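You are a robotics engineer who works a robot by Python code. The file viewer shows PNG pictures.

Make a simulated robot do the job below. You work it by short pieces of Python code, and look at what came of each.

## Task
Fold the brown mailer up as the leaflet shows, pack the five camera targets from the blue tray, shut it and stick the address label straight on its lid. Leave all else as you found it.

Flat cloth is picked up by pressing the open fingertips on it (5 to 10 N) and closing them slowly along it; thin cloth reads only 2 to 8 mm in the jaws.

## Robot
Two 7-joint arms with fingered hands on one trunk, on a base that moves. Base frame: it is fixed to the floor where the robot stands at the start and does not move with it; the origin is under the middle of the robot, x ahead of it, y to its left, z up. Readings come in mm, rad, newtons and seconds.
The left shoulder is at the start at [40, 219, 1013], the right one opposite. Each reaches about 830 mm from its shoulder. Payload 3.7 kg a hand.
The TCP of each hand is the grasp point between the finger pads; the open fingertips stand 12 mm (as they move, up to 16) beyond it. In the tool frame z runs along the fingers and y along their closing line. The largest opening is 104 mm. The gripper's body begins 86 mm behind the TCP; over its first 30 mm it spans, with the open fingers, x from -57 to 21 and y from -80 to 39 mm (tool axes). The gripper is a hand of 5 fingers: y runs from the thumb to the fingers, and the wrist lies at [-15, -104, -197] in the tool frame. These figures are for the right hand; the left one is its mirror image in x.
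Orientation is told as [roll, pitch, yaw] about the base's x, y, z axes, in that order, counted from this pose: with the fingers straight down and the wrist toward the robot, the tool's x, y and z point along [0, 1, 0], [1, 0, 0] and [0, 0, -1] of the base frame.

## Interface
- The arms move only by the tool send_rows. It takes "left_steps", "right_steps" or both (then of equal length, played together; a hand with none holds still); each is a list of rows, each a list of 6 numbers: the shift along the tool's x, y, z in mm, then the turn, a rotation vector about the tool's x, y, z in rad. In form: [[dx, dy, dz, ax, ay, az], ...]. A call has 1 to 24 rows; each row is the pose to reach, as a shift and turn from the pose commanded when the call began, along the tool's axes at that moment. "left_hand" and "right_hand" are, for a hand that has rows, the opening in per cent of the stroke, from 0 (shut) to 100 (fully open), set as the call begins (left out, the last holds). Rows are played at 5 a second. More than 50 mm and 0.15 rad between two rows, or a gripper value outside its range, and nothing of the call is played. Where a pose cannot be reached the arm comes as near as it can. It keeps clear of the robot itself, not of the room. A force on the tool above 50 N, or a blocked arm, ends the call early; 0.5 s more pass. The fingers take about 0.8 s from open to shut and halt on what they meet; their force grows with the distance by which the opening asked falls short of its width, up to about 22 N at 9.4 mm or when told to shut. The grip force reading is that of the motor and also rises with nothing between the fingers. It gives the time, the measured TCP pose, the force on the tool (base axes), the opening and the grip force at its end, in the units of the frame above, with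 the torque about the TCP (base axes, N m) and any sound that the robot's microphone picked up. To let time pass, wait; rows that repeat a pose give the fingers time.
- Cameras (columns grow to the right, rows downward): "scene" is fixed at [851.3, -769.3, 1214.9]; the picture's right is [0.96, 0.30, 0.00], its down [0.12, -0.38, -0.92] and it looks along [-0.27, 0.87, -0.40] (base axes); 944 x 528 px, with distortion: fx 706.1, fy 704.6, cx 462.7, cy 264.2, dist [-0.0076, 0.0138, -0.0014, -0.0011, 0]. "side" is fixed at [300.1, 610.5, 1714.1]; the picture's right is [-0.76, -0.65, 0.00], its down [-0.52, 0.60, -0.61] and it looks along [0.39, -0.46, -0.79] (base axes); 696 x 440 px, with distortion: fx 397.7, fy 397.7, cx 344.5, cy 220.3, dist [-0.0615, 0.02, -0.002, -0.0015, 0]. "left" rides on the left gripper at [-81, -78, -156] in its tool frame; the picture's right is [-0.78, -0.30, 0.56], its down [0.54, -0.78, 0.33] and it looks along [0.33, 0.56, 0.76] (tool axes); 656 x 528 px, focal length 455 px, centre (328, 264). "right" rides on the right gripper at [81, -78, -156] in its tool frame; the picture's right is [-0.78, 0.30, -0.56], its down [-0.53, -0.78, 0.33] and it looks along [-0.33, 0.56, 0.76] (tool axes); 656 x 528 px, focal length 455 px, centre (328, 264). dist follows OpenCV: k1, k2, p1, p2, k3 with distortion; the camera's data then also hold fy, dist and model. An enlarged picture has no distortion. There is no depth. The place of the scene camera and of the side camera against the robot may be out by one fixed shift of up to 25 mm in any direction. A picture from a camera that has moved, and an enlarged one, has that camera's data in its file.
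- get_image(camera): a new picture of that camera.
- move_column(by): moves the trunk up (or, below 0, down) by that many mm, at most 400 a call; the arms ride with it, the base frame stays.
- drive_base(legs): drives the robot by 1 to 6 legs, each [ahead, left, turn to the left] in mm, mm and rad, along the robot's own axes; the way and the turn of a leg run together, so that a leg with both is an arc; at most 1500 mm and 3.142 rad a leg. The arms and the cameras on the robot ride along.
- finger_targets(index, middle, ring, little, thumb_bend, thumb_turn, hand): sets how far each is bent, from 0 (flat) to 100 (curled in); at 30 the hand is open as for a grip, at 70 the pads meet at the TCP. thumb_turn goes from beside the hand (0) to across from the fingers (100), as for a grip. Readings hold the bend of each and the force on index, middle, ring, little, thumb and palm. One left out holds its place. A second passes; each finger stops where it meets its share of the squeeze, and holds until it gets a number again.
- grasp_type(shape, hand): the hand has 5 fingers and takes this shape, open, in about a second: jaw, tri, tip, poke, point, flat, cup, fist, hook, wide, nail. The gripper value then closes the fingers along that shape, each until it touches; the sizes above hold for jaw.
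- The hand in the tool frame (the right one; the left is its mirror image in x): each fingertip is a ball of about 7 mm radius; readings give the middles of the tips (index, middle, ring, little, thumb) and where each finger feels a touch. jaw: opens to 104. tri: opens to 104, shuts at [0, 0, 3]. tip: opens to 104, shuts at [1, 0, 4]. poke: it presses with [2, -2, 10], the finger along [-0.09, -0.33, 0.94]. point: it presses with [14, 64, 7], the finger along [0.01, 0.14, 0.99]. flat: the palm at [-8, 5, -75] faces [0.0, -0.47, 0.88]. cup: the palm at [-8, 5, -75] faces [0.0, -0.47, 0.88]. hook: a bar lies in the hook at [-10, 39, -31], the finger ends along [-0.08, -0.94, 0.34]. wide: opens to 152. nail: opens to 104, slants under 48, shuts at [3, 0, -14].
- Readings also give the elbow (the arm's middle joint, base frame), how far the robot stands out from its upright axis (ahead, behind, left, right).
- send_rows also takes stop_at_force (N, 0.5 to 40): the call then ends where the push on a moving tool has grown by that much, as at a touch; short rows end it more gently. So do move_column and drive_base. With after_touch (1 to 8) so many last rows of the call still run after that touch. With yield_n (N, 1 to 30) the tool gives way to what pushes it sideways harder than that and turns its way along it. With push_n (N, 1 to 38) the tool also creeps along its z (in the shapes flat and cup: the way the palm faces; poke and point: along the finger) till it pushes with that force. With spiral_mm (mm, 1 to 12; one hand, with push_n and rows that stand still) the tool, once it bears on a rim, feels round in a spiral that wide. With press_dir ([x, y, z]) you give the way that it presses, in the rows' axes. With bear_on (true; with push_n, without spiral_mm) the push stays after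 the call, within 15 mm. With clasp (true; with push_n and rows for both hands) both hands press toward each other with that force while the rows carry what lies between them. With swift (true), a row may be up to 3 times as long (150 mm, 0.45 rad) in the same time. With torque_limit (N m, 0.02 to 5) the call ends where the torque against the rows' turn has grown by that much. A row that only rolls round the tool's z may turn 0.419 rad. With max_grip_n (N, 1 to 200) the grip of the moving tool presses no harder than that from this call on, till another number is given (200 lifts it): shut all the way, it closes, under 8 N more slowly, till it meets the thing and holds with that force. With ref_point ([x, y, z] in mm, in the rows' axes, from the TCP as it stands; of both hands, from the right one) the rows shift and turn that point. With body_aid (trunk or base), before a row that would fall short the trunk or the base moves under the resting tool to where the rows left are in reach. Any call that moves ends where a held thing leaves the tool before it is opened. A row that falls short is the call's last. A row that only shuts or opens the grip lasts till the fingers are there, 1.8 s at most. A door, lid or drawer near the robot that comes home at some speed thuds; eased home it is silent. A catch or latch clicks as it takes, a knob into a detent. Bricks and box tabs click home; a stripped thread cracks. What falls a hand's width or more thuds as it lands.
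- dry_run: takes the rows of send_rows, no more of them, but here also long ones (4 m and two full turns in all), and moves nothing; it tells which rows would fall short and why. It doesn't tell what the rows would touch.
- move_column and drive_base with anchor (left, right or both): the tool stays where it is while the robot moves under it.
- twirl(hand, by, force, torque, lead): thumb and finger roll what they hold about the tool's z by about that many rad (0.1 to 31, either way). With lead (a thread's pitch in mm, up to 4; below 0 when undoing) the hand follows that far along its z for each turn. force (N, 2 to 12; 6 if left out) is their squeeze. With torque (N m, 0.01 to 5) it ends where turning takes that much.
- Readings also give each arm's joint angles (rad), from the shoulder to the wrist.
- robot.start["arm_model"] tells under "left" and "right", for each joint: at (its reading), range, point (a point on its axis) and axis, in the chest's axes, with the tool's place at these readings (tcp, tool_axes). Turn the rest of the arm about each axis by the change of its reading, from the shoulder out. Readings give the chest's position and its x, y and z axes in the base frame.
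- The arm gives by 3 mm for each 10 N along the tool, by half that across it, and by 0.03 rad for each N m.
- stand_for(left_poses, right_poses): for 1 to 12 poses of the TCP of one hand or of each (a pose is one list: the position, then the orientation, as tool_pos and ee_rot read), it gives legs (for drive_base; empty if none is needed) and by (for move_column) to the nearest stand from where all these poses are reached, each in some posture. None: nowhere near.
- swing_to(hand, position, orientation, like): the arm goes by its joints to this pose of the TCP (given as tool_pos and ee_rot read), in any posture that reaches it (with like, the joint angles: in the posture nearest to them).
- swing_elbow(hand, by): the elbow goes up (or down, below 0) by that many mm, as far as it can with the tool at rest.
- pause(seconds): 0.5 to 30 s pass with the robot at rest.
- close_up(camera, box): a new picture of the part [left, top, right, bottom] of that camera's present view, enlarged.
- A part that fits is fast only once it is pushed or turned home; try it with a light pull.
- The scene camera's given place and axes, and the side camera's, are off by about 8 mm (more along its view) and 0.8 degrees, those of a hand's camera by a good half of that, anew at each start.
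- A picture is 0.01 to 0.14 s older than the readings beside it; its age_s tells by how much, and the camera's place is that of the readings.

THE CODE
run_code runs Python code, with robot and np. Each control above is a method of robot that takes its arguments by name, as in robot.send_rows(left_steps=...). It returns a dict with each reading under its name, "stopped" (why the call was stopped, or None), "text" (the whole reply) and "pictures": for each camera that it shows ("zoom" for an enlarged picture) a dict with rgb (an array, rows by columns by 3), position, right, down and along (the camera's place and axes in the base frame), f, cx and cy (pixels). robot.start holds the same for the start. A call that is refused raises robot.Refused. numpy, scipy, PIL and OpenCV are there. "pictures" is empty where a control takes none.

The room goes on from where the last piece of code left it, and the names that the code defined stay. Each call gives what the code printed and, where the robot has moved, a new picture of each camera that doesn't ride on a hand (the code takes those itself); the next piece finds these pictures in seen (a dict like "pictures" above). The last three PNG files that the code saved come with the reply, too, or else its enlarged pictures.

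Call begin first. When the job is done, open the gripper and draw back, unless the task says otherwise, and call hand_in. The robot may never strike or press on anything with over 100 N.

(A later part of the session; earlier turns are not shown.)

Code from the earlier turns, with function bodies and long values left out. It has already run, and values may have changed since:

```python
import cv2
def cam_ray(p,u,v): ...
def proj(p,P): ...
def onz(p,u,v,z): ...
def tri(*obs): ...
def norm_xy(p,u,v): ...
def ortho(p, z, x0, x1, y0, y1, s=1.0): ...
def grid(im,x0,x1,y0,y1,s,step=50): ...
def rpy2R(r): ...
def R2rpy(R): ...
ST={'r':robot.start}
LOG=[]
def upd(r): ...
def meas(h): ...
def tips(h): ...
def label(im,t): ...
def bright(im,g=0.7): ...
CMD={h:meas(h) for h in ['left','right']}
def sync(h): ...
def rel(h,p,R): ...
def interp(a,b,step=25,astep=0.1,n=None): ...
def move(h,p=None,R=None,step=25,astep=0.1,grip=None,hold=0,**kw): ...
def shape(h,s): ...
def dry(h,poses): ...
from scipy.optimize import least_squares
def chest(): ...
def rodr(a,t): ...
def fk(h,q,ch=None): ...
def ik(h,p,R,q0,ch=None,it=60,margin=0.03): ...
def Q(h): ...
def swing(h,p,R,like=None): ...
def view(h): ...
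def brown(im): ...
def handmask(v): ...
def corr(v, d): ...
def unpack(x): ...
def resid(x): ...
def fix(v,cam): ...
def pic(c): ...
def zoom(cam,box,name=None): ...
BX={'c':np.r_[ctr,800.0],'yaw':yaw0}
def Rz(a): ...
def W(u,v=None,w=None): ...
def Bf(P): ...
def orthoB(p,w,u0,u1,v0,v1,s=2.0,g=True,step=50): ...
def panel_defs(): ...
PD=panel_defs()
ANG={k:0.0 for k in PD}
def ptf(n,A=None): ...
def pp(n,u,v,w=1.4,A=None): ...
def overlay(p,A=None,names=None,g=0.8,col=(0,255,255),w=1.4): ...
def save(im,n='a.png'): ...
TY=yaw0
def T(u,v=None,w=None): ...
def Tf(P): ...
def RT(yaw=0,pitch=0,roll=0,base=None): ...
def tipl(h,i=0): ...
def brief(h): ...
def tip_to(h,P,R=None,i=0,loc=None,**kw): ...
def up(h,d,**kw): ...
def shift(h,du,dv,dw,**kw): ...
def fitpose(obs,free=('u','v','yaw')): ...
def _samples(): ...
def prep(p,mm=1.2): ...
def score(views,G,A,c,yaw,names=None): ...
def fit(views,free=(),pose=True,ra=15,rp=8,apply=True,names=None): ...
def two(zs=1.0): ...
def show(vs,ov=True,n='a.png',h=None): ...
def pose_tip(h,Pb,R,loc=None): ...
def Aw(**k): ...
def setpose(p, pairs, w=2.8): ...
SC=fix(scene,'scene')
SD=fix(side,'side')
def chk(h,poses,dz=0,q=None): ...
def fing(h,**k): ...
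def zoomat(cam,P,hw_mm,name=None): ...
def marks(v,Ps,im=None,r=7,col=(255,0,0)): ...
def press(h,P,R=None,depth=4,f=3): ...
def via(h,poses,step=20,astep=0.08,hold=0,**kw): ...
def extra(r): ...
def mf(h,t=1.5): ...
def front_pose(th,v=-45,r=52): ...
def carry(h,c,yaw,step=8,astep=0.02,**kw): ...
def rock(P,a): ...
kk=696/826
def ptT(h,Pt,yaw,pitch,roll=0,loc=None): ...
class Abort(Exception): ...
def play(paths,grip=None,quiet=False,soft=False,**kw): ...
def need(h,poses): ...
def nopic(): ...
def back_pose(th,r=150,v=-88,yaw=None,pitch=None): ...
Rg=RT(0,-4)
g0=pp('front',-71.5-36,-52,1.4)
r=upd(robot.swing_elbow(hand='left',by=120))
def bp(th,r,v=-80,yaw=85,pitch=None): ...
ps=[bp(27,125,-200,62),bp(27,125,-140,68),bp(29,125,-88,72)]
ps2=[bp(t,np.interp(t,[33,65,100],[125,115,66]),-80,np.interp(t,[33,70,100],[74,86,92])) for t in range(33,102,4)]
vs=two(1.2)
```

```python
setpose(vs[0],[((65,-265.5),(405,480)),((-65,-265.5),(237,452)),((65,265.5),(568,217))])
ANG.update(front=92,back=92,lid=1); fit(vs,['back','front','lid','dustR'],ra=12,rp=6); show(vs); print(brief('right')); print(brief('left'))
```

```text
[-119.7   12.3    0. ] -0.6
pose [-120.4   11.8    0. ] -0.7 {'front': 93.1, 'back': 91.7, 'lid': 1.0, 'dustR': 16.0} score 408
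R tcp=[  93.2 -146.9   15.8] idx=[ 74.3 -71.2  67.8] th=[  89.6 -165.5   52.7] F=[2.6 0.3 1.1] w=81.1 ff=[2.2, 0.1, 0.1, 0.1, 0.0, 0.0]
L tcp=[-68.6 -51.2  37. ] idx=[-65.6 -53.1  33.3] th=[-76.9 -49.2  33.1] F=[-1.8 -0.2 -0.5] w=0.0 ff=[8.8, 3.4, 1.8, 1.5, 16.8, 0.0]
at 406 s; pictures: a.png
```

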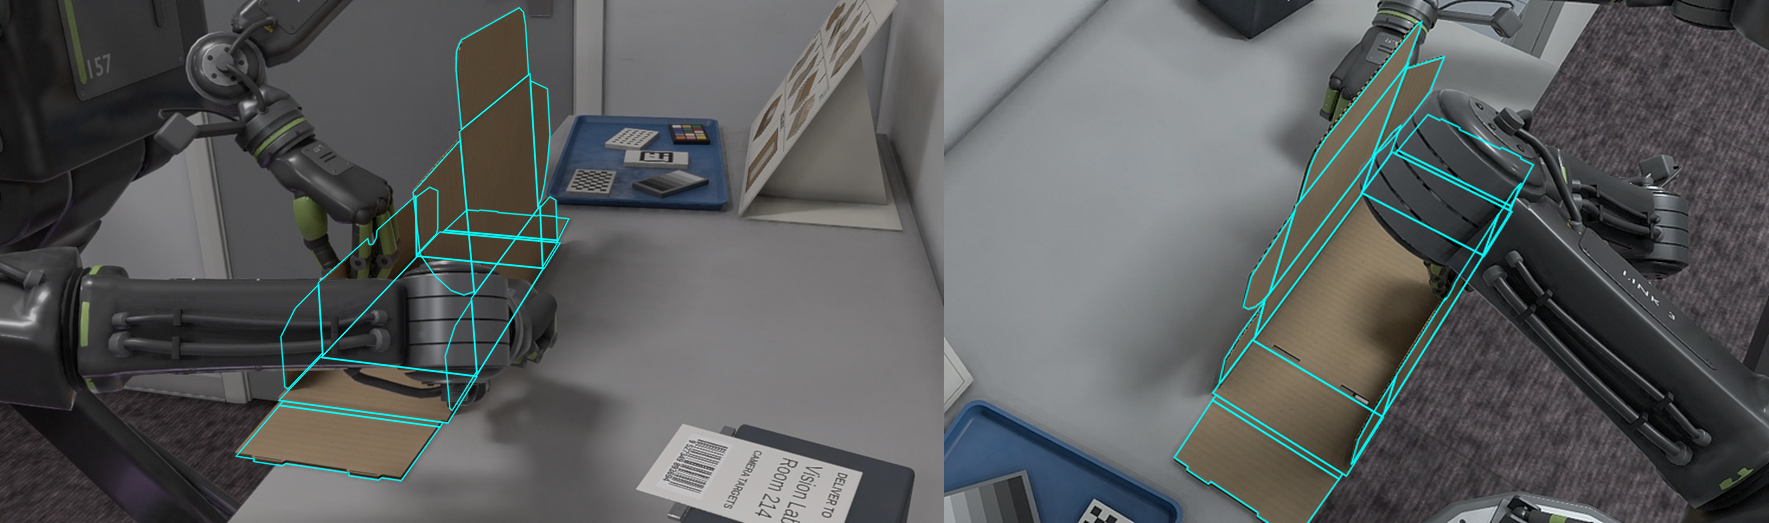

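```python
ps=[bp(t,62,np.interp(t,[100,112],[-70,-62]),92,-15) for t in range(101,120,3)]
need('right',ps); via('right',ps,step=8,hold=1); print(brief('left'))
ANG.update(back=112,lid=1); vs=two(1.2); fit(vs,['back','front','lid'],ra=12,rp=9); show(vs)
```

```text
R tcp=[  63.3 -150.1   15.4] idx=[ 47.  -59.3  74.8] th=[  58.  -163.8   54.2] F=[ 3.7 -1.5  1.2] w=91.8 ff=[2.6, 0.0, 0.0, 0.0, 1.0, 0.1] err [-0.   0.2 -1.1]
L tcp=[-68.2 -50.4  37. ] idx=[-64.6 -55.8  33.2] th=[-76.6 -50.6  33.2] F=[-4.1  1.2 -0.3] w=0.0 ff=[10.7, 1.9, 0.3, 0.2, 16.0, 0.1]
pose [-125.8   20.3    0. ] 2.7 {'front': 95.4, 'back': 115.2, 'lid': -1.4, 'dustR': 16.0} score 283
at 408 s; pictures: scene, side, a.png
```

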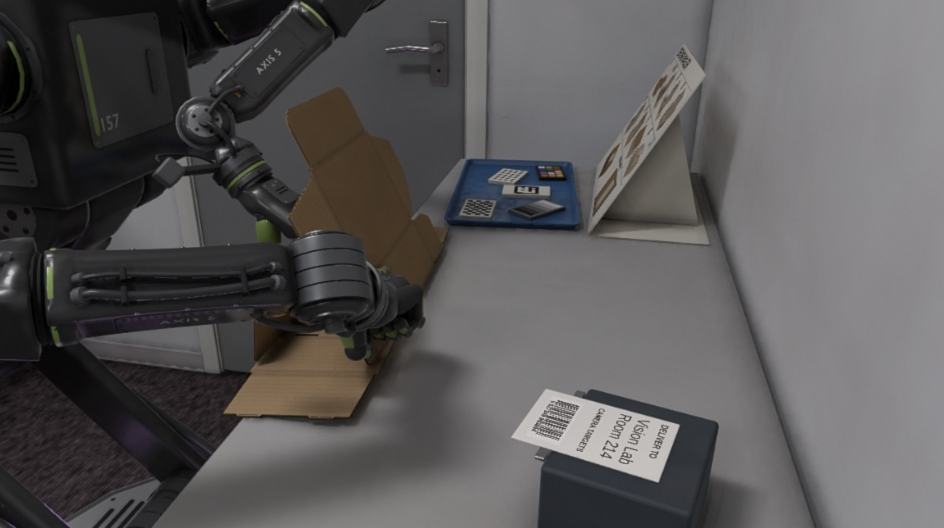

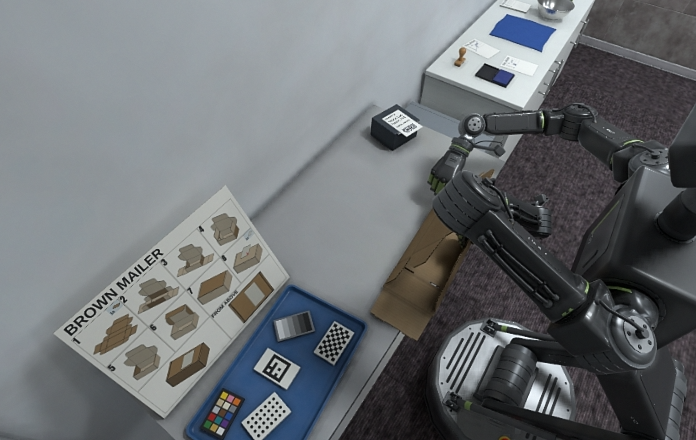

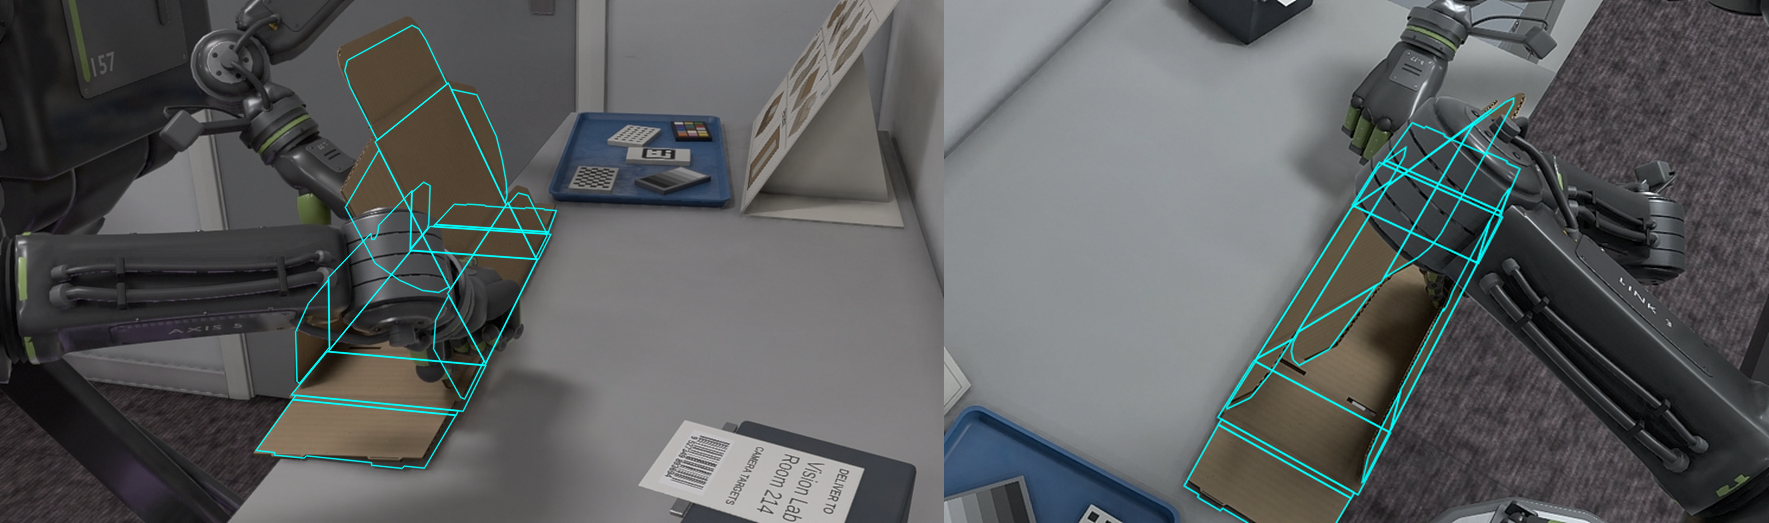

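```python
BX['c']=T(-125,15,0); BX['yaw']=TY+np.radians(2)
ps=[bp(t,r_,-65,90,p_) for t,r_,p_ in [(114,60,-10),(114,57,-5),(115,55,0),(117,54,4),(120,54,6),(123,54,8),(126,54,8)]]
need('right',ps); via('right',ps,step=8,hold=1); print(brief('left'))
ANG.update(back=120,lid=0); vs=two(1.2); fit(vs,['back','front','lid'],ra=12,rp=9); show(vs)
```

```text
STOPPED stopped in row 5 (right hand): the held thing left the tool; the comma
Traceback (most recent call last):
  File "code58", line 4, in <module>
    need('right',ps); via('right',ps,step=8,hold=1); print(brief('left'))
                      ~~~^^^^^^^^^^^^^^^^^^^^^^^^^^
  File "code32", line 7, in via
    return play({h:path+[path[-1]]*hold},**kw)
  File "code48", line 25, in play
    if 'stop_at_force' not in kw and not soft: raise Abort('stopped')
                                               ^^^^^^^^^^^^^^^^^^^^^^
Abort: stopped
at 410 s; pictures: scene, side
```

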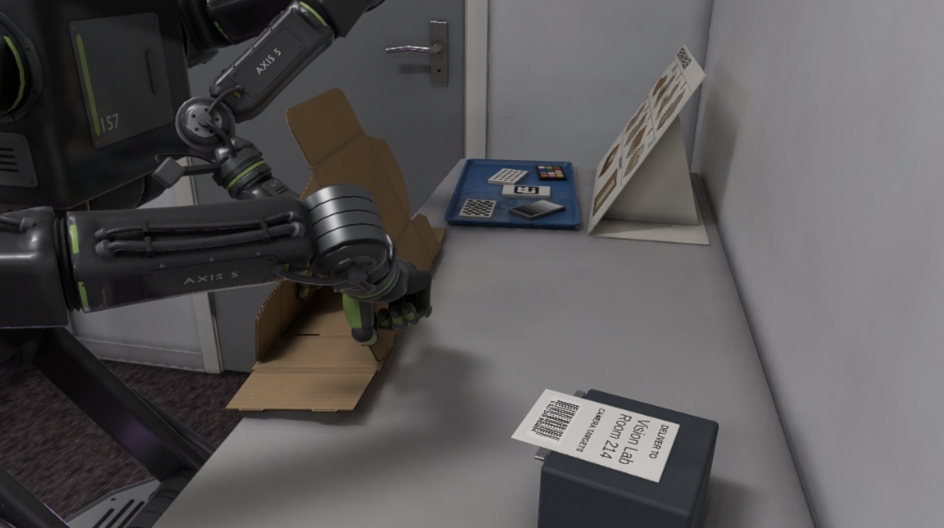

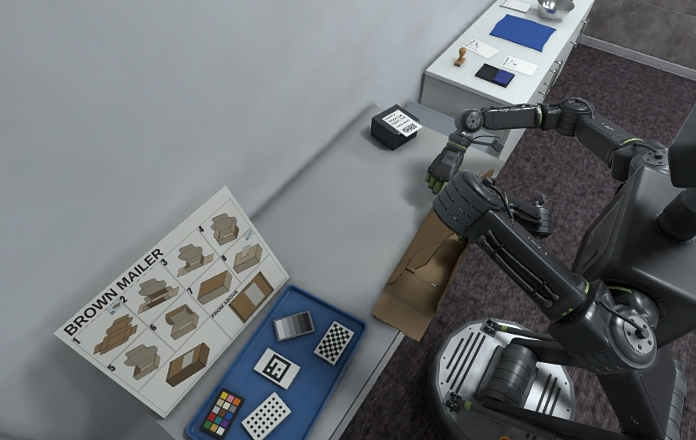

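```python
print(brief('right'));print(brief('left')); print(ST['r'].get('right_touch'),ST['r']['right_bend'],ST['r']['right_fingertips'][0])
ANG.update(tiltF=0.,tiltR=0.,dz=0.)
def ptf(n,A=None):
    A=ANG if A is None else A
    par,hp,ax,_=PD[n]
    if par is None:
        R=rodr(np.array([0,-1.,0]),np.radians(A.get('tiltF',0)))@rodr(np.array([-1.,0,0]),np.radians(A.get('tiltR',0)))
        return R,np.array([0,0,A.get('dz',0)])
    R,t=ptf(par,A); h=np.array([hp[0],hp[1],1.4]); Ri=rodr(np.array([ax[0],ax[1],0.]),np.radians(A[n]))
    return R@Ri,t+R@(h-Ri@h)
def ptfit(obs,free,apply=True):
    # obs: (view,panel,u,v,px,py)
    c0=BX['c'].copy(); y0=BX['yaw']
    def un(x):
        A=dict(ANG)
        for i,n in enumerate(free): A[n]=ANG[n]+x[3+i]
        return A,c0+Rz(y0)@[x[0],x[1],0],y0+np.radians(x[2])
    def f(x):
        A,c,y=un(x); return np.r_[np.concatenate([proj(v,Rz(y)@pp(n,u_,v_,1.4,A)+c)[0]-[a,b] for v,n,u_,v_,a,b in obs]),x*0.05]
    s=least_squares(f,np.zeros(3+len(free))); A,c,y=un(s.x)
    if apply: ANG.update(A); BX['c']=c; BX['yaw']=y
    print('pose',Tf(c).round(1),round(np.degrees(y-TY),1),{n:round(float(a),1) for n,a in A.items() if abs(a)>0.01},'rms',np.sqrt(np.mean(s.fun[:2*len(obs)]**2)).round(1))
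vs=two(1.1); show(vs,ov=False)
```

```text
R tcp=[  67.  -157.6   28.3] idx=[ 55.2 -64.3  65.5] th=[  61.4 -165.7   68.7] F=[ 2.8 -1.4  0.4] w=86.9 ff=[2.9, 0.1, 0.0, 0.0, 0.0, 0.1]
L tcp=[-65.5 -50.4  36.7] idx=[-62.9 -57.1  31.6] th=[-74.  -50.1  32.9] F=[-2.5  2.6  0. ] w=0.0 ff=[11.2, 1.7, 0.2, 0.0, 15.7, 0.0]
[[18.8, 97.5, -23.6], None, None, None, None] [0.0, 93.0, 95.0, 96.0, 100.0, 100.0] [13.7, 96.9, -25.6]
at 411 s; pictures: a.png
```

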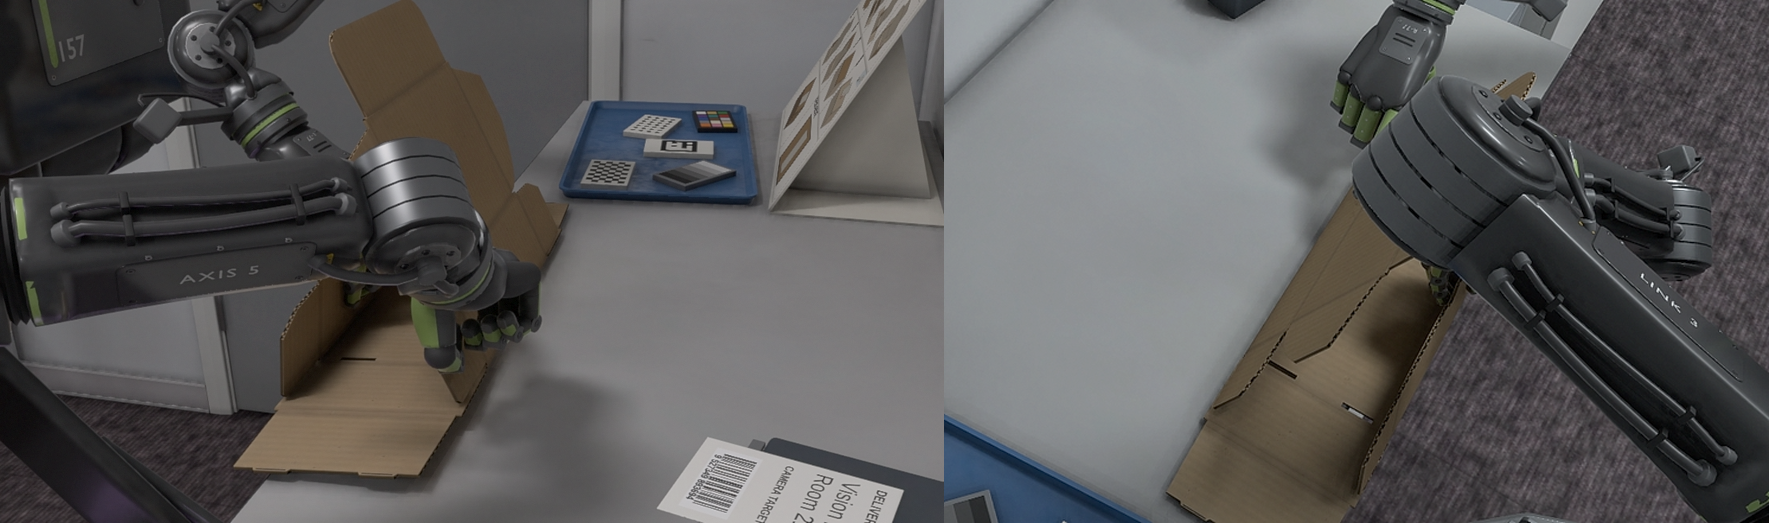

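```python
def s2(x,y): return ((x-944)*kk,y*kk)
ptfit([(vs[0],'inR',65,-265.5,419,476),(vs[0],'inR',-65,-265.5,235,467),(vs[0],'inL',65,265.5,568,205),(vs[0],'sideR',72.5,-188.5,463,417),(vs[0],'base',-23,-109,375,360),
       (vs[1],'inL',65,265.5,*s2(1167,494)),(vs[1],'base',23,109,*s2(1295,376)),(vs[1],'base',-23,109,*s2(1343,405)),(vs[0],'lid',283,104.5,444,63),(vs[0],'dustL',253.5,168,482,79),(vs[0],'beL',126,179.5,531,185)],['tiltF','tiltR','dz','back'])
fit(vs,['back','front','lid','tiltF'],ra=4,rp=3); show(vs)
```

```text
pose [-125.    15.8    0. ] 2.7 {'front': 95.4, 'back': 112.8, 'lid': -1.4, 'dustR': 16.0, 'tiltF': 3.3, 'tiltR': 1.0, 'dz': 4.6} rms 1.6
pose [-125.1   16.8    0. ] 2.5 {'front': 98.7, 'back': 112.1, 'lid': -0.9, 'dustR': 16.0, 'tiltF': 3.6, 'tiltR': 1.0, 'dz': 4.6} score 385
at 411 s; pictures: a.png
```

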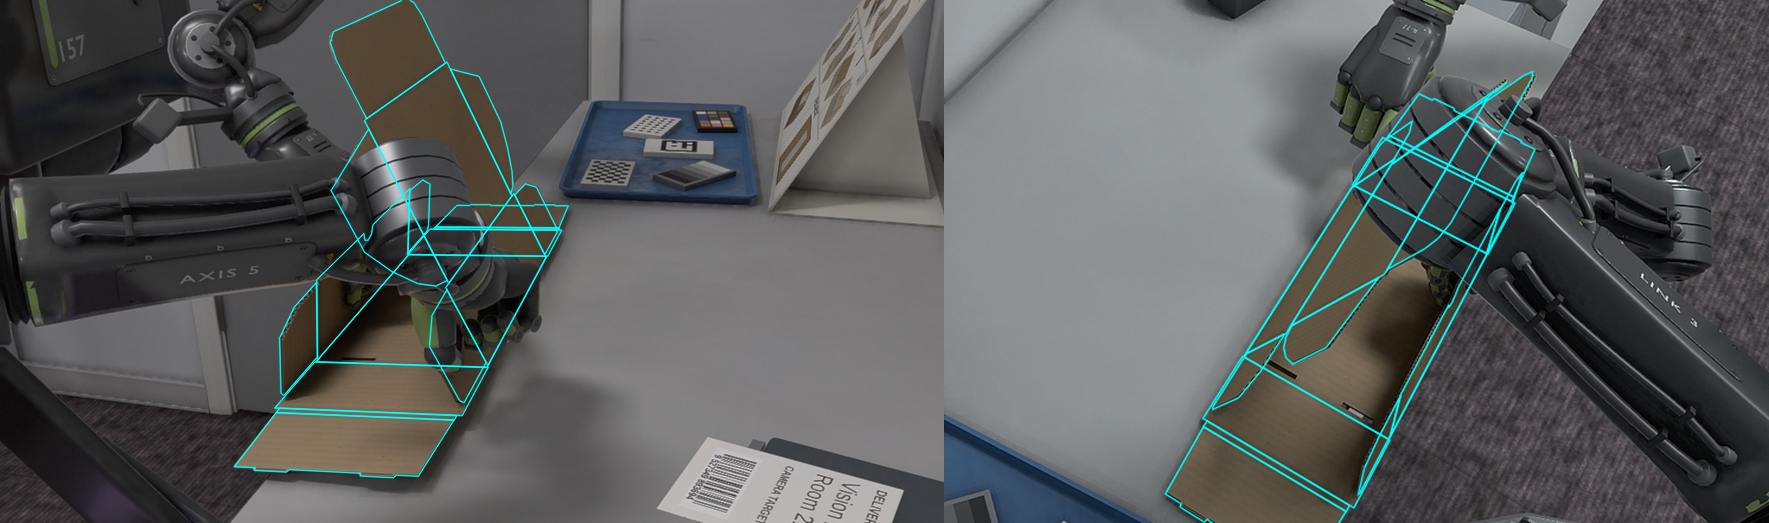

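```python
ANG.update(tiltF=0,tiltR=0,dz=0)
ps=[bp(t,r_,-65,90,p_) for t,r_,p_ in [(118,54,4),(121,54,6),(124,54,8),(127,54,8),(130,54,8)]]
via('right',ps,step=8,hold=1,soft=True); print(brief('left'))
ANG.update(back=122,lid=0,tiltF=1.5,dz=2); vs=two(1.1); fit(vs,['back','tiltF','dz','front','lid'],ra=5,rp=6); show(vs)
```

```text
R tcp=[  55.1 -162.8   42.5] idx=[ 45.8 -59.4  58.4] th=[  49.3 -160.4   83.5] F=[ 3.8 -1.   1.4] w=89.5 ff=[3.1, 0.1, 0.0, 0.0, 0.0, 0.1] err [ 0.5  0.9 -0.7]
L tcp=[-66.  -51.1  36.6] idx=[-63.3 -57.8  31.5] th=[-74.4 -50.7  32.8] F=[-3.1  1.6 -0.8] w=0.0 ff=[11.4, 1.3, 0.3, 0.0, 16.0, 0.0]
pose [-128.7   21.     0. ] 4.8 {'front': 99.3, 'back': 126.7, 'lid': 0.7, 'dustR': 16.0, 'tiltF': 2.2, 'dz': 5.6} score 333
at 414 s; pictures: scene, side, a.png
```

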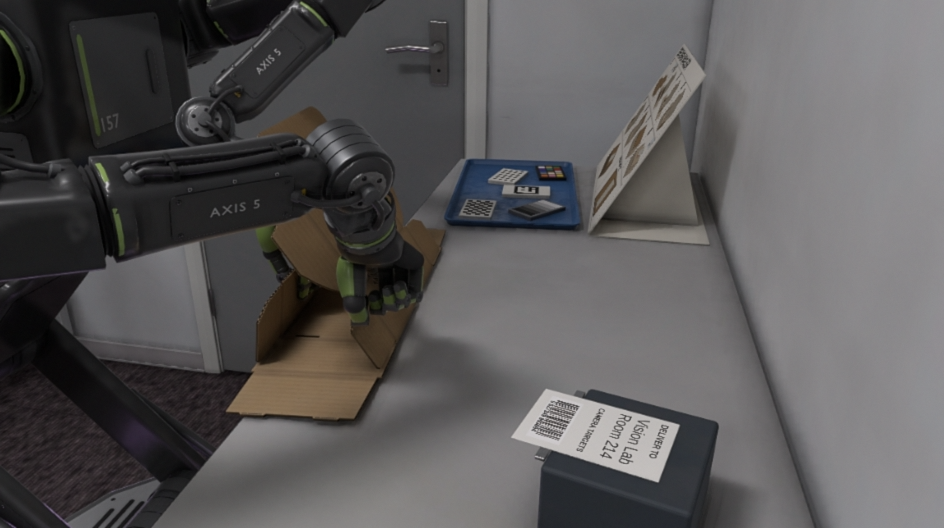

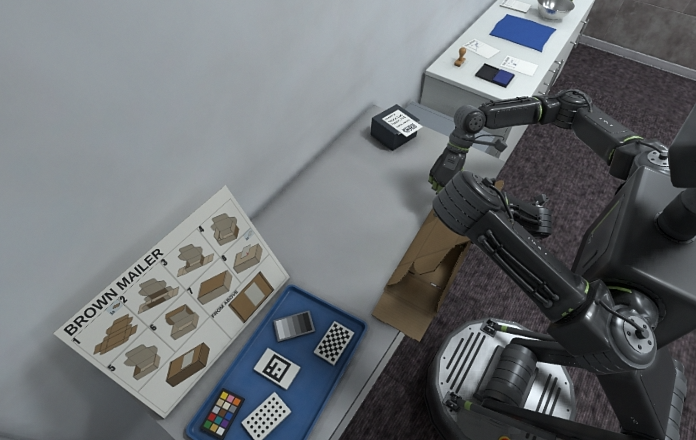

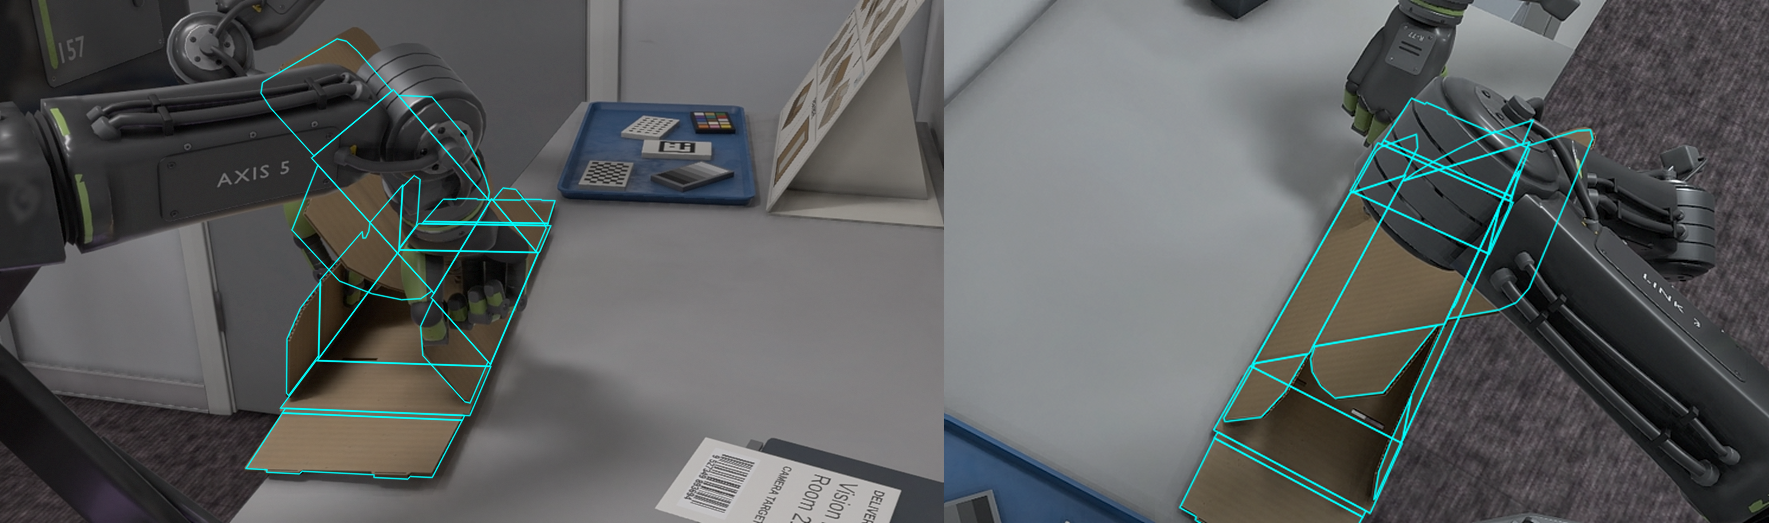

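```python
ANG.update(tiltF=0,tiltR=0,dz=0); BX['c']=T(-125,15,0); BX['yaw']=TY+np.radians(2)
ps=[bp(t,56,-65,np.interp(t,[70,100],[100,90]),np.interp(t,[80,125],[-5,8])) for t in range(125,66,-5)]
via('right',ps,step=8,hold=1,soft=True); print(brief('left'))
ANG.update(back=85,lid=0,front=88); vs=two(1.1); fit(vs,['back','front','lid','dustR','beR'],ra=10,rp=10); show(vs)
```

```text
R tcp=[ 125.  -154.5   24. ] idx=[ 96.  -63.3  58.1] th=[ 120.4 -162.4   64.5] F=[ 0.2 -0.1  0.3] w=86.3 ff=[0.0, 0.0, 0.0, 0.0, 0.0, 0.0] err [-1.4  2.1  0.4]
L tcp=[-65.5 -50.   37.5] idx=[-62.3 -56.5  32.6] th=[-73.9 -49.7  33.7] F=[-0.3 -0.4  0.6] w=0.0 ff=[9.1, 1.8, 1.3, 0.7, 13.2, 0.0]
pose [-122.4   15.9    0. ] 1.4 {'front': 92.2, 'back': 89.0, 'beR': 0.1, 'dustR': 13.7} score 386
at 418 s; pictures: scene, side, a.png
```

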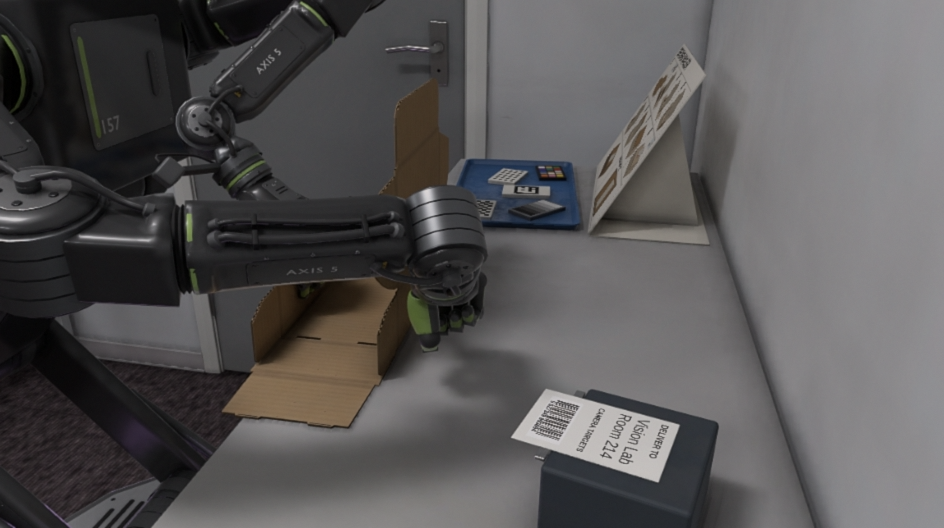

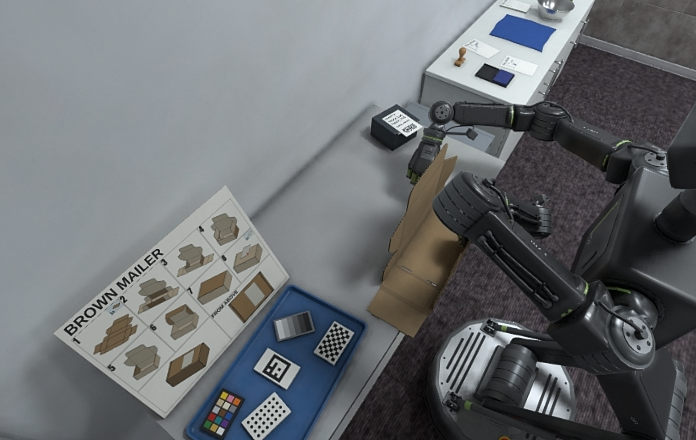

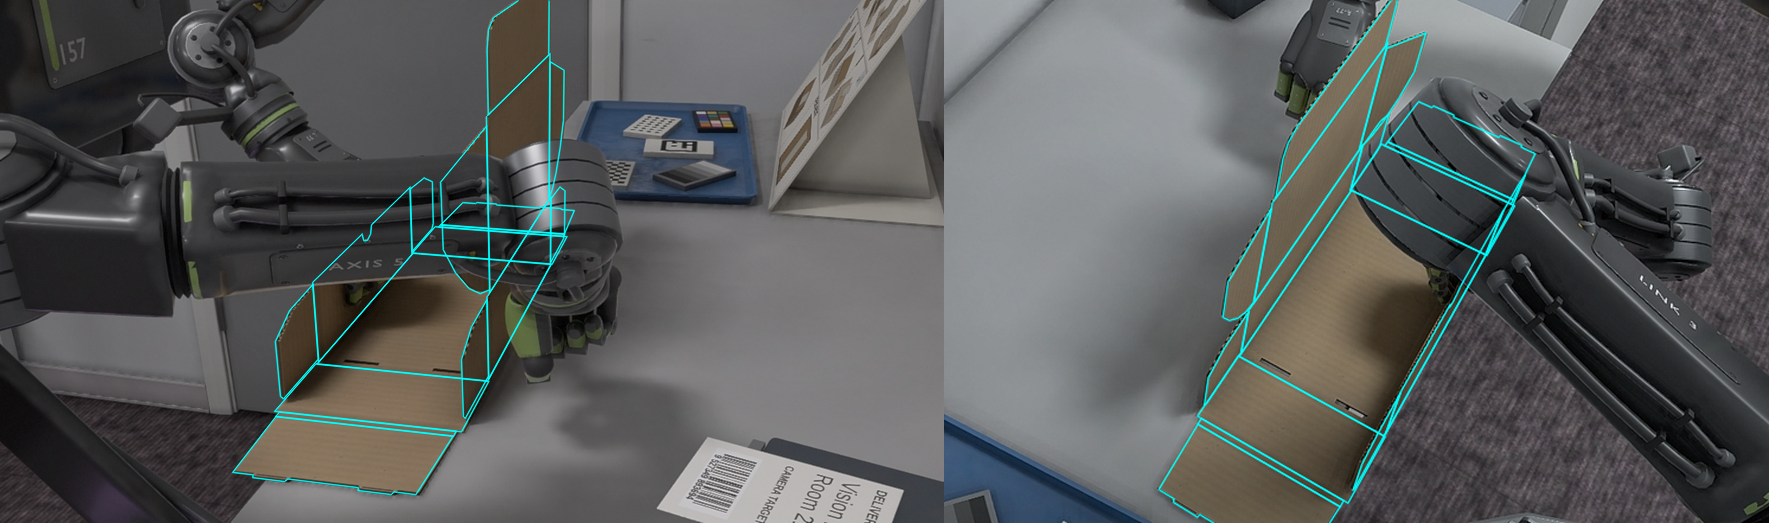

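```python
via('right',[pose_tip('right',(98,-168,48),RT(90,-5))],step=12,quiet=True)
move('left',grip=40,hold=4,quiet=True)
up('left',85,step=12,quiet=True)
ps=[(W(-40,10,135),RT(-45,-2)),(W(-5,22,125),RT(-88,-2))]
chk('left',ps); need('left',ps)
via('left',ps,grip={'left':100},quiet=True)
vs=two(1.1); fit(vs,['back','front'],ra=8,rp=6); print(Q('left'),Tf(ST['r']['left_elbow']))
move('left',W(-5,22,60),RT(-88,-2),step=15,quiet=True); move('left',W(-5,22,25),step=8,quiet=True)
press('left',W(-5,22,5),depth=6); show(two(1.1))
```

```text
q [ 2.07  0.54 -2.02  2.34  1.05 -0.83  1.3 ] err 0.0 0.0 elbow [-231.  383.  442.] wrist [-233.  112.  329.]
 q [ 1.93  0.64 -1.99  1.97  2.05 -0.64 -0.45] err 0.1 0.0 elbow [-230.  410.  399.] wrist [-120.  150.  319.]
pose [-120.    15.8    0. ] 1.4 {'front': 87.9, 'back': 89.0, 'beR': 0.1, 'dustR': 13.7} score 424
[ 1.88   0.661 -1.934  1.981  1.995 -0.675 -0.408] [-233.171  414.773  386.1  ]
STOPPED stopped in row 11 (left hand): the force on the tool changed by as muc
L tcp=[-6.6 22.3 11.1] idx=[-10.7 -35.4   9.8] th=[-9.3 82.1  9.7] F=[-1.2  2.6 12.8] w=93.5 ff=[0.0, 6.6, 0.0, 0.0, 6.2, 0.0] err [-1.   0.6  4.9]
at 440 s; pictures: scene, side, a.png
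```

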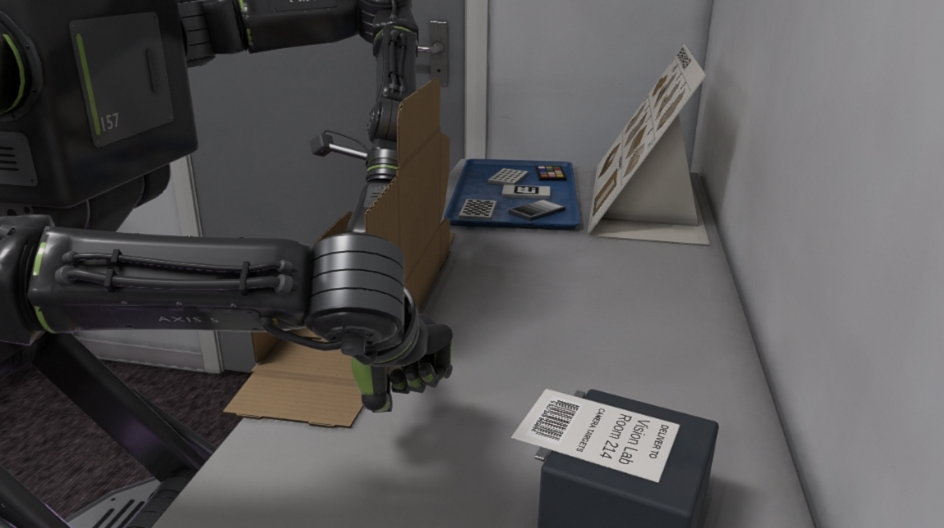

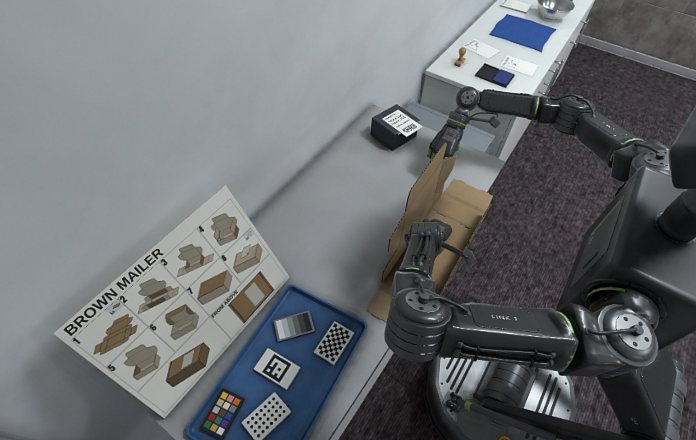

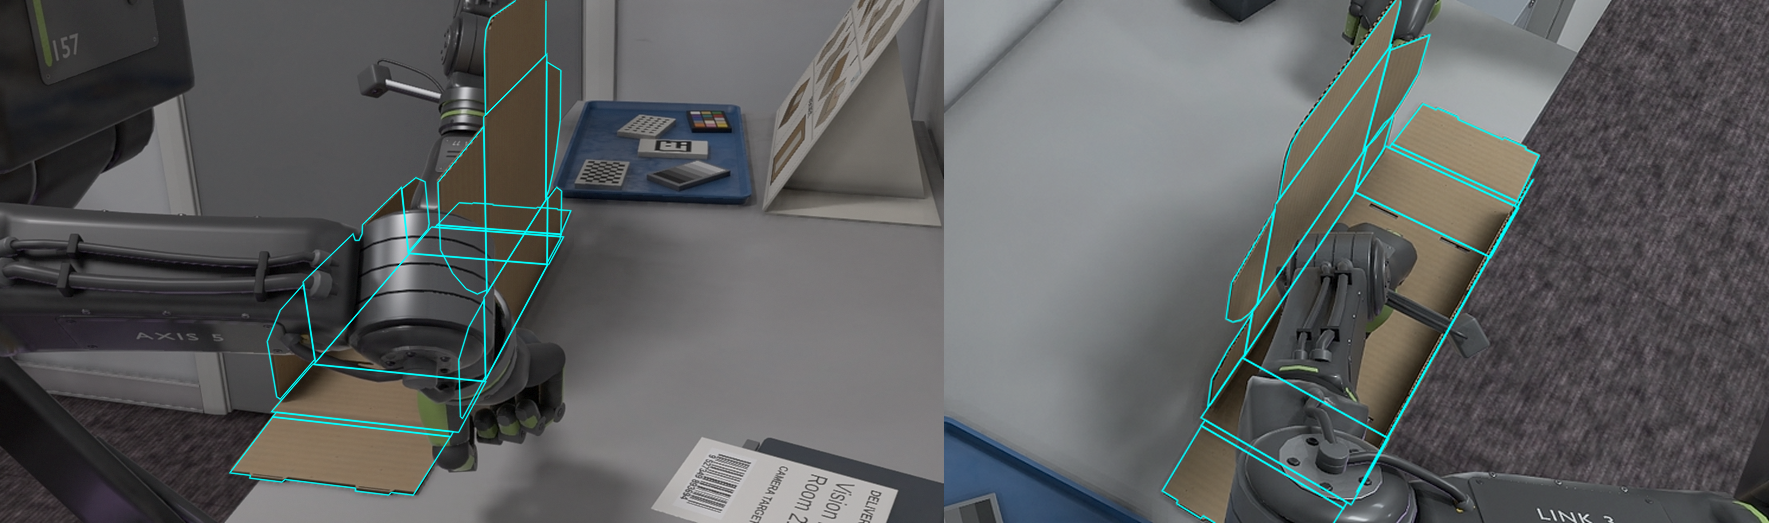

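```python
def ear_pose(n,phi,r=50,ht=40,yaw=None,pitch=-5):
    s=1 if n[-1]=='L' else -1; h='left' if s>0 else 'right'; su=1 if n[0]=='b' else -1
    P=pp(n,su*(71.5+ht),s*(112.5+r),-7.5,Aw(**{n:phi}))
    if yaw is None: yaw=np.interp(phi,[0,60,125],[90,80,62] if su>0 else [68,80,95])
    return pose_tip(h,P,RT(-s*yaw,pitch))
def views(zs=1.0): return two(zs)+[pic('left'),pic('right')]
def show4(vs,ov=True,n='a.png'):
    ims=[overlay(v) if ov else bright(v['rgb'],.8) for v in vs]
    a=np.hstack([cv2.resize(i,(int(i.shape[1]*400/i.shape[0]),400),interpolation=cv2.INTER_AREA) for i in ims[:2]])
    b=np.hstack([cv2.resize(i,(int(i.shape[1]*400/i.shape[0]),400),interpolation=cv2.INTER_AREA) for i in ims[2:]])
    b=np.pad(b,((0,0),(0,max(0,a.shape[1]-b.shape[1])),(0,0)))[:,:a.shape[1]]
    save(np.vstack([a,b]),n)
ANG['beR']=0
ps=[ear_pose('beR',t) for t in range(-12,125,8)]
chk('right',ps[::6]); need('right',ps)
via('right',ps,step=10,hold=1,soft=True); print(brief('left'))
ANG['beR']=116; vs=views(); fit(vs,['beR','back'],ra=15,rp=4); show4(vs)
```

```text
q [ 1.16  0.87 -1.26  1.22  2.05 -1.3  -1.41] err 0.1 0.0 elbow [-276. -431.  233.] wrist [   6. -357.  201.]
 q [ 1.09  1.07 -1.26  1.55  2.04 -1.13 -1.23] err 0.1 0.001 elbow [-326. -470.  241.] wrist [ -58. -359.  202.]
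 q [ 1.05  1.2  -1.31  1.88  1.87 -0.86 -0.87] err 0.0 0.0 elbow [-363. -491.  253.] wrist [-126. -326.  202.]
R tcp=[  -9.  -180.4   16. ] idx=[  26.4 -100.3   43.3] th=[ -17.4 -183.9   56.5] F=[-1.3 -1.2  0.2] w=80.7 ff=[1.7, 0.0, 0.0, 0.1, 0.0, 0.0] err [-0.3  0.7  1.2]
L tcp=[-7.1 22.  11.4] idx=[-10.9 -35.8  10.1] th=[-10.3  80.4   8.6] F=[-0.9  2.5 12.8] w=94.8 ff=[0.0, 5.7, 0.1, 0.0, 7.3, 0.0]
pose [-125.4   23.4    0. ] 1.0 {'front': 87.9, 'back': 96.0, 'beR': 128.0, 'dustR': 13.7} score 277
at 449 s; pictures: scene, side, a.png
```

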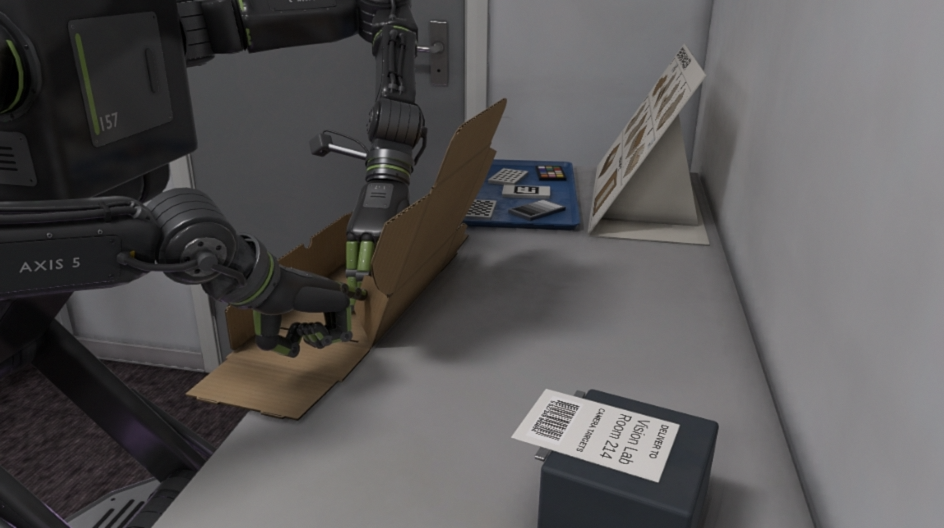

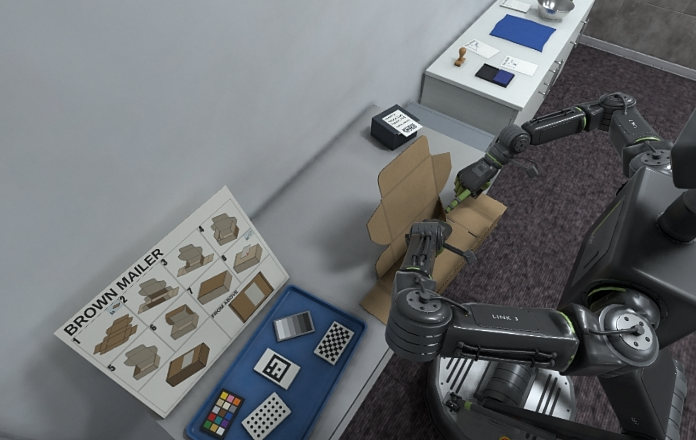

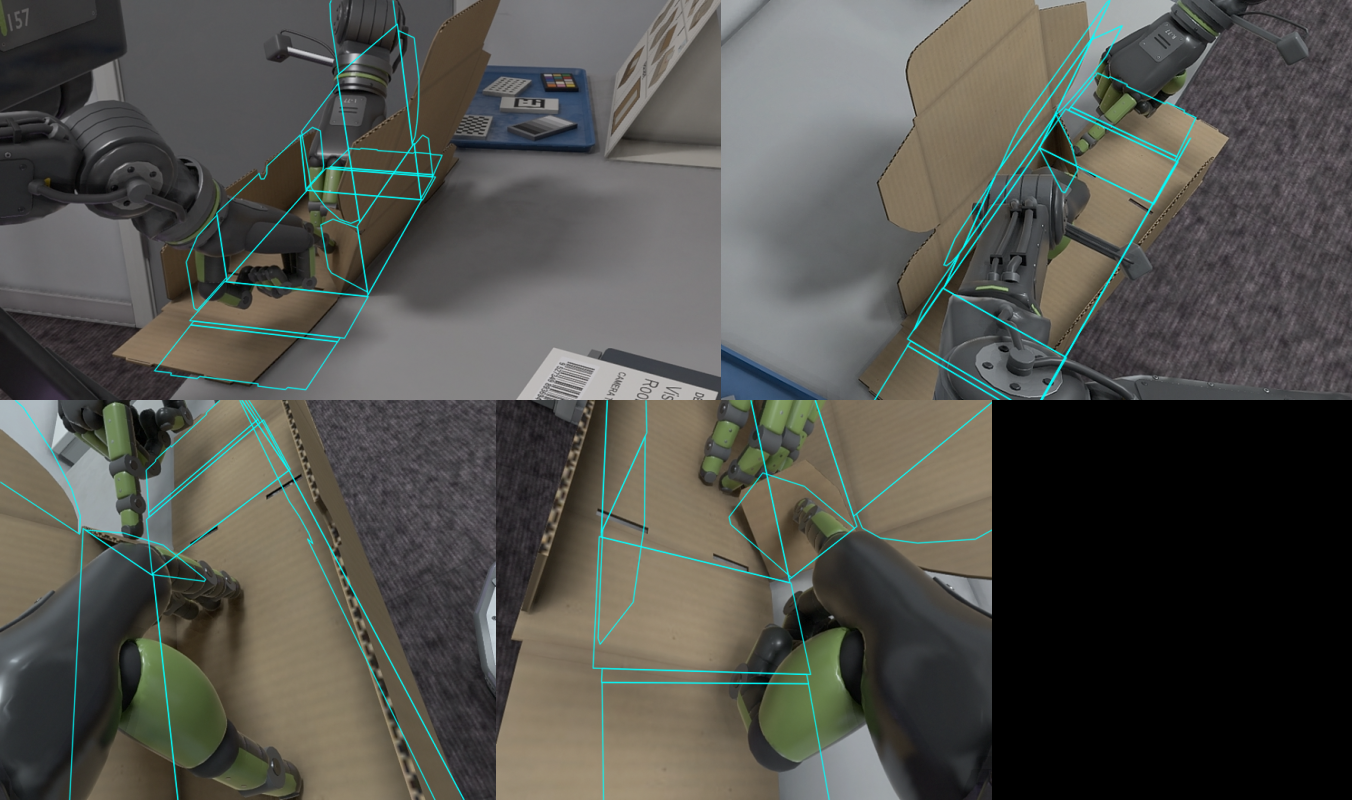

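```python
ANG.update(back=72,beR=118,front=85)
ptfit([(SC,'inR',65,-265.5,300,418),(SC,'inR',-65,-265.5,187,395),(SC,'inL',65,265.5,468,228),(SD,'inL',65,265.5,359,305),(SD,'inR',-65,-265.5,507,207),(SD,'lid',283,104.5,381,200),(SD,'dustL',253.5,168,367,226)],['back'])
fit(vs,['beR','back','front','dustR'],ra=12,rp=5); show4(vs); print(brief('right')); print(brief('left'))
for l in LOG[-3:]: print(l['time_s'],l['right_wrist_force'],l['right_finger forces'])
```

```text
pose [-135.8   27.     0. ] -6.3 {'front': 85.0, 'back': 70.1, 'beR': 118.0, 'dustR': 13.7} rms 1.9
pose [-135.7   24.     0. ] -6.7 {'front': 82.6, 'back': 69.8, 'beR': 131.2, 'dustR': 15.2} score 643
R tcp=[  33.1 -186.2   16. ] idx=[  56.8 -101.9   43.3] th=[  25.2 -190.8   56.5] F=[-1.1 -1.3  0.2] w=80.7 ff=[1.7, 0.0, 0.0, 0.1, 0.0, 0.0]
L tcp=[ 6.4 14.5 11.4] idx=[ 10.7 -43.3  10.1] th=[-5.  71.9  8.6] F=[-1.2  2.4 12.8] w=94.8 ff=[0.0, 5.7, 0.1, 0.0, 7.3, 0.0]
437.9 [-0.3, -0.5, 0.7] [0.0, 0.1, 0.1, 0.1, 0.0, 0.1]
439.4 [-0.4, -0.5, 0.4] [0.1, 0.1, 0.0, 0.1, 0.0, 0.0]
447.7 [-1.1, -1.3, 0.2] [1.7, 0.0, 0.0, 0.1, 0.0, 0.0]
at 449 s; pictures: a.png
```

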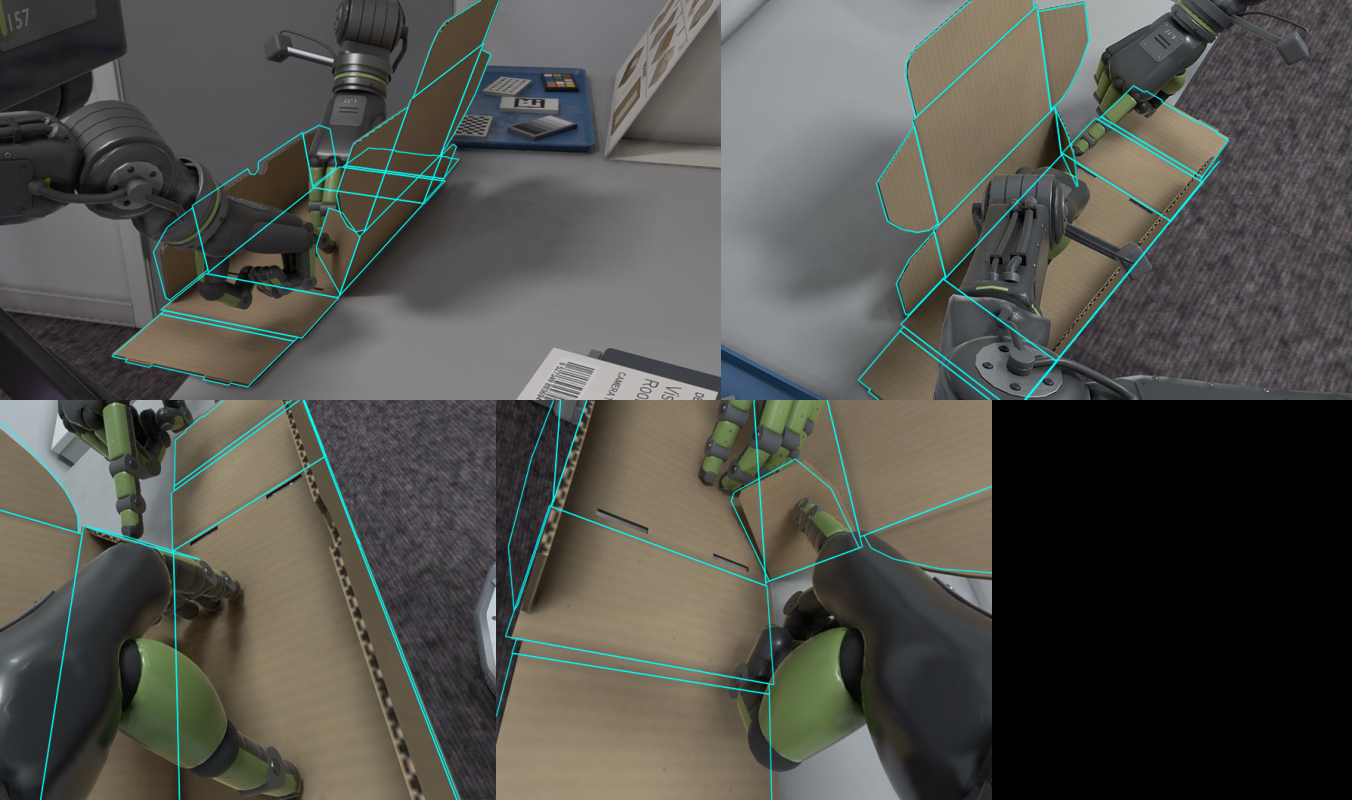

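```python
P0=Bf(tips('right')[0])
via('right',[pose_tip('right',P0+[-15,-22,0],CMD['right'][1]),pose_tip('right',P0+[-30,-65,5],CMD['right'][1])],step=6,hold=1,soft=True)
ANG.update(back=80,beR=94,front=88); vs=views(); fit(vs,['back','beR','front'],ra=12,rp=5); show4(vs)
```

```text
R tcp=[   7.6 -261.1   20.4] idx=[  26.1 -169.6   52.6] th=[  -0.3 -265.6   60.9] F=[ 0.   0.  -0.1] w=85.2 ff=[0.1, 0.0, 0.0, 0.0, 0.1, 0.1] err [ 2.3 -1.1 -0.6]
pose [-136.    24.4    0. ] -6.8 {'front': 82.6, 'back': 74.4, 'beR': 100.9, 'dustR': 15.2} score 694
at 456 s; pictures: scene, side, a.png
```

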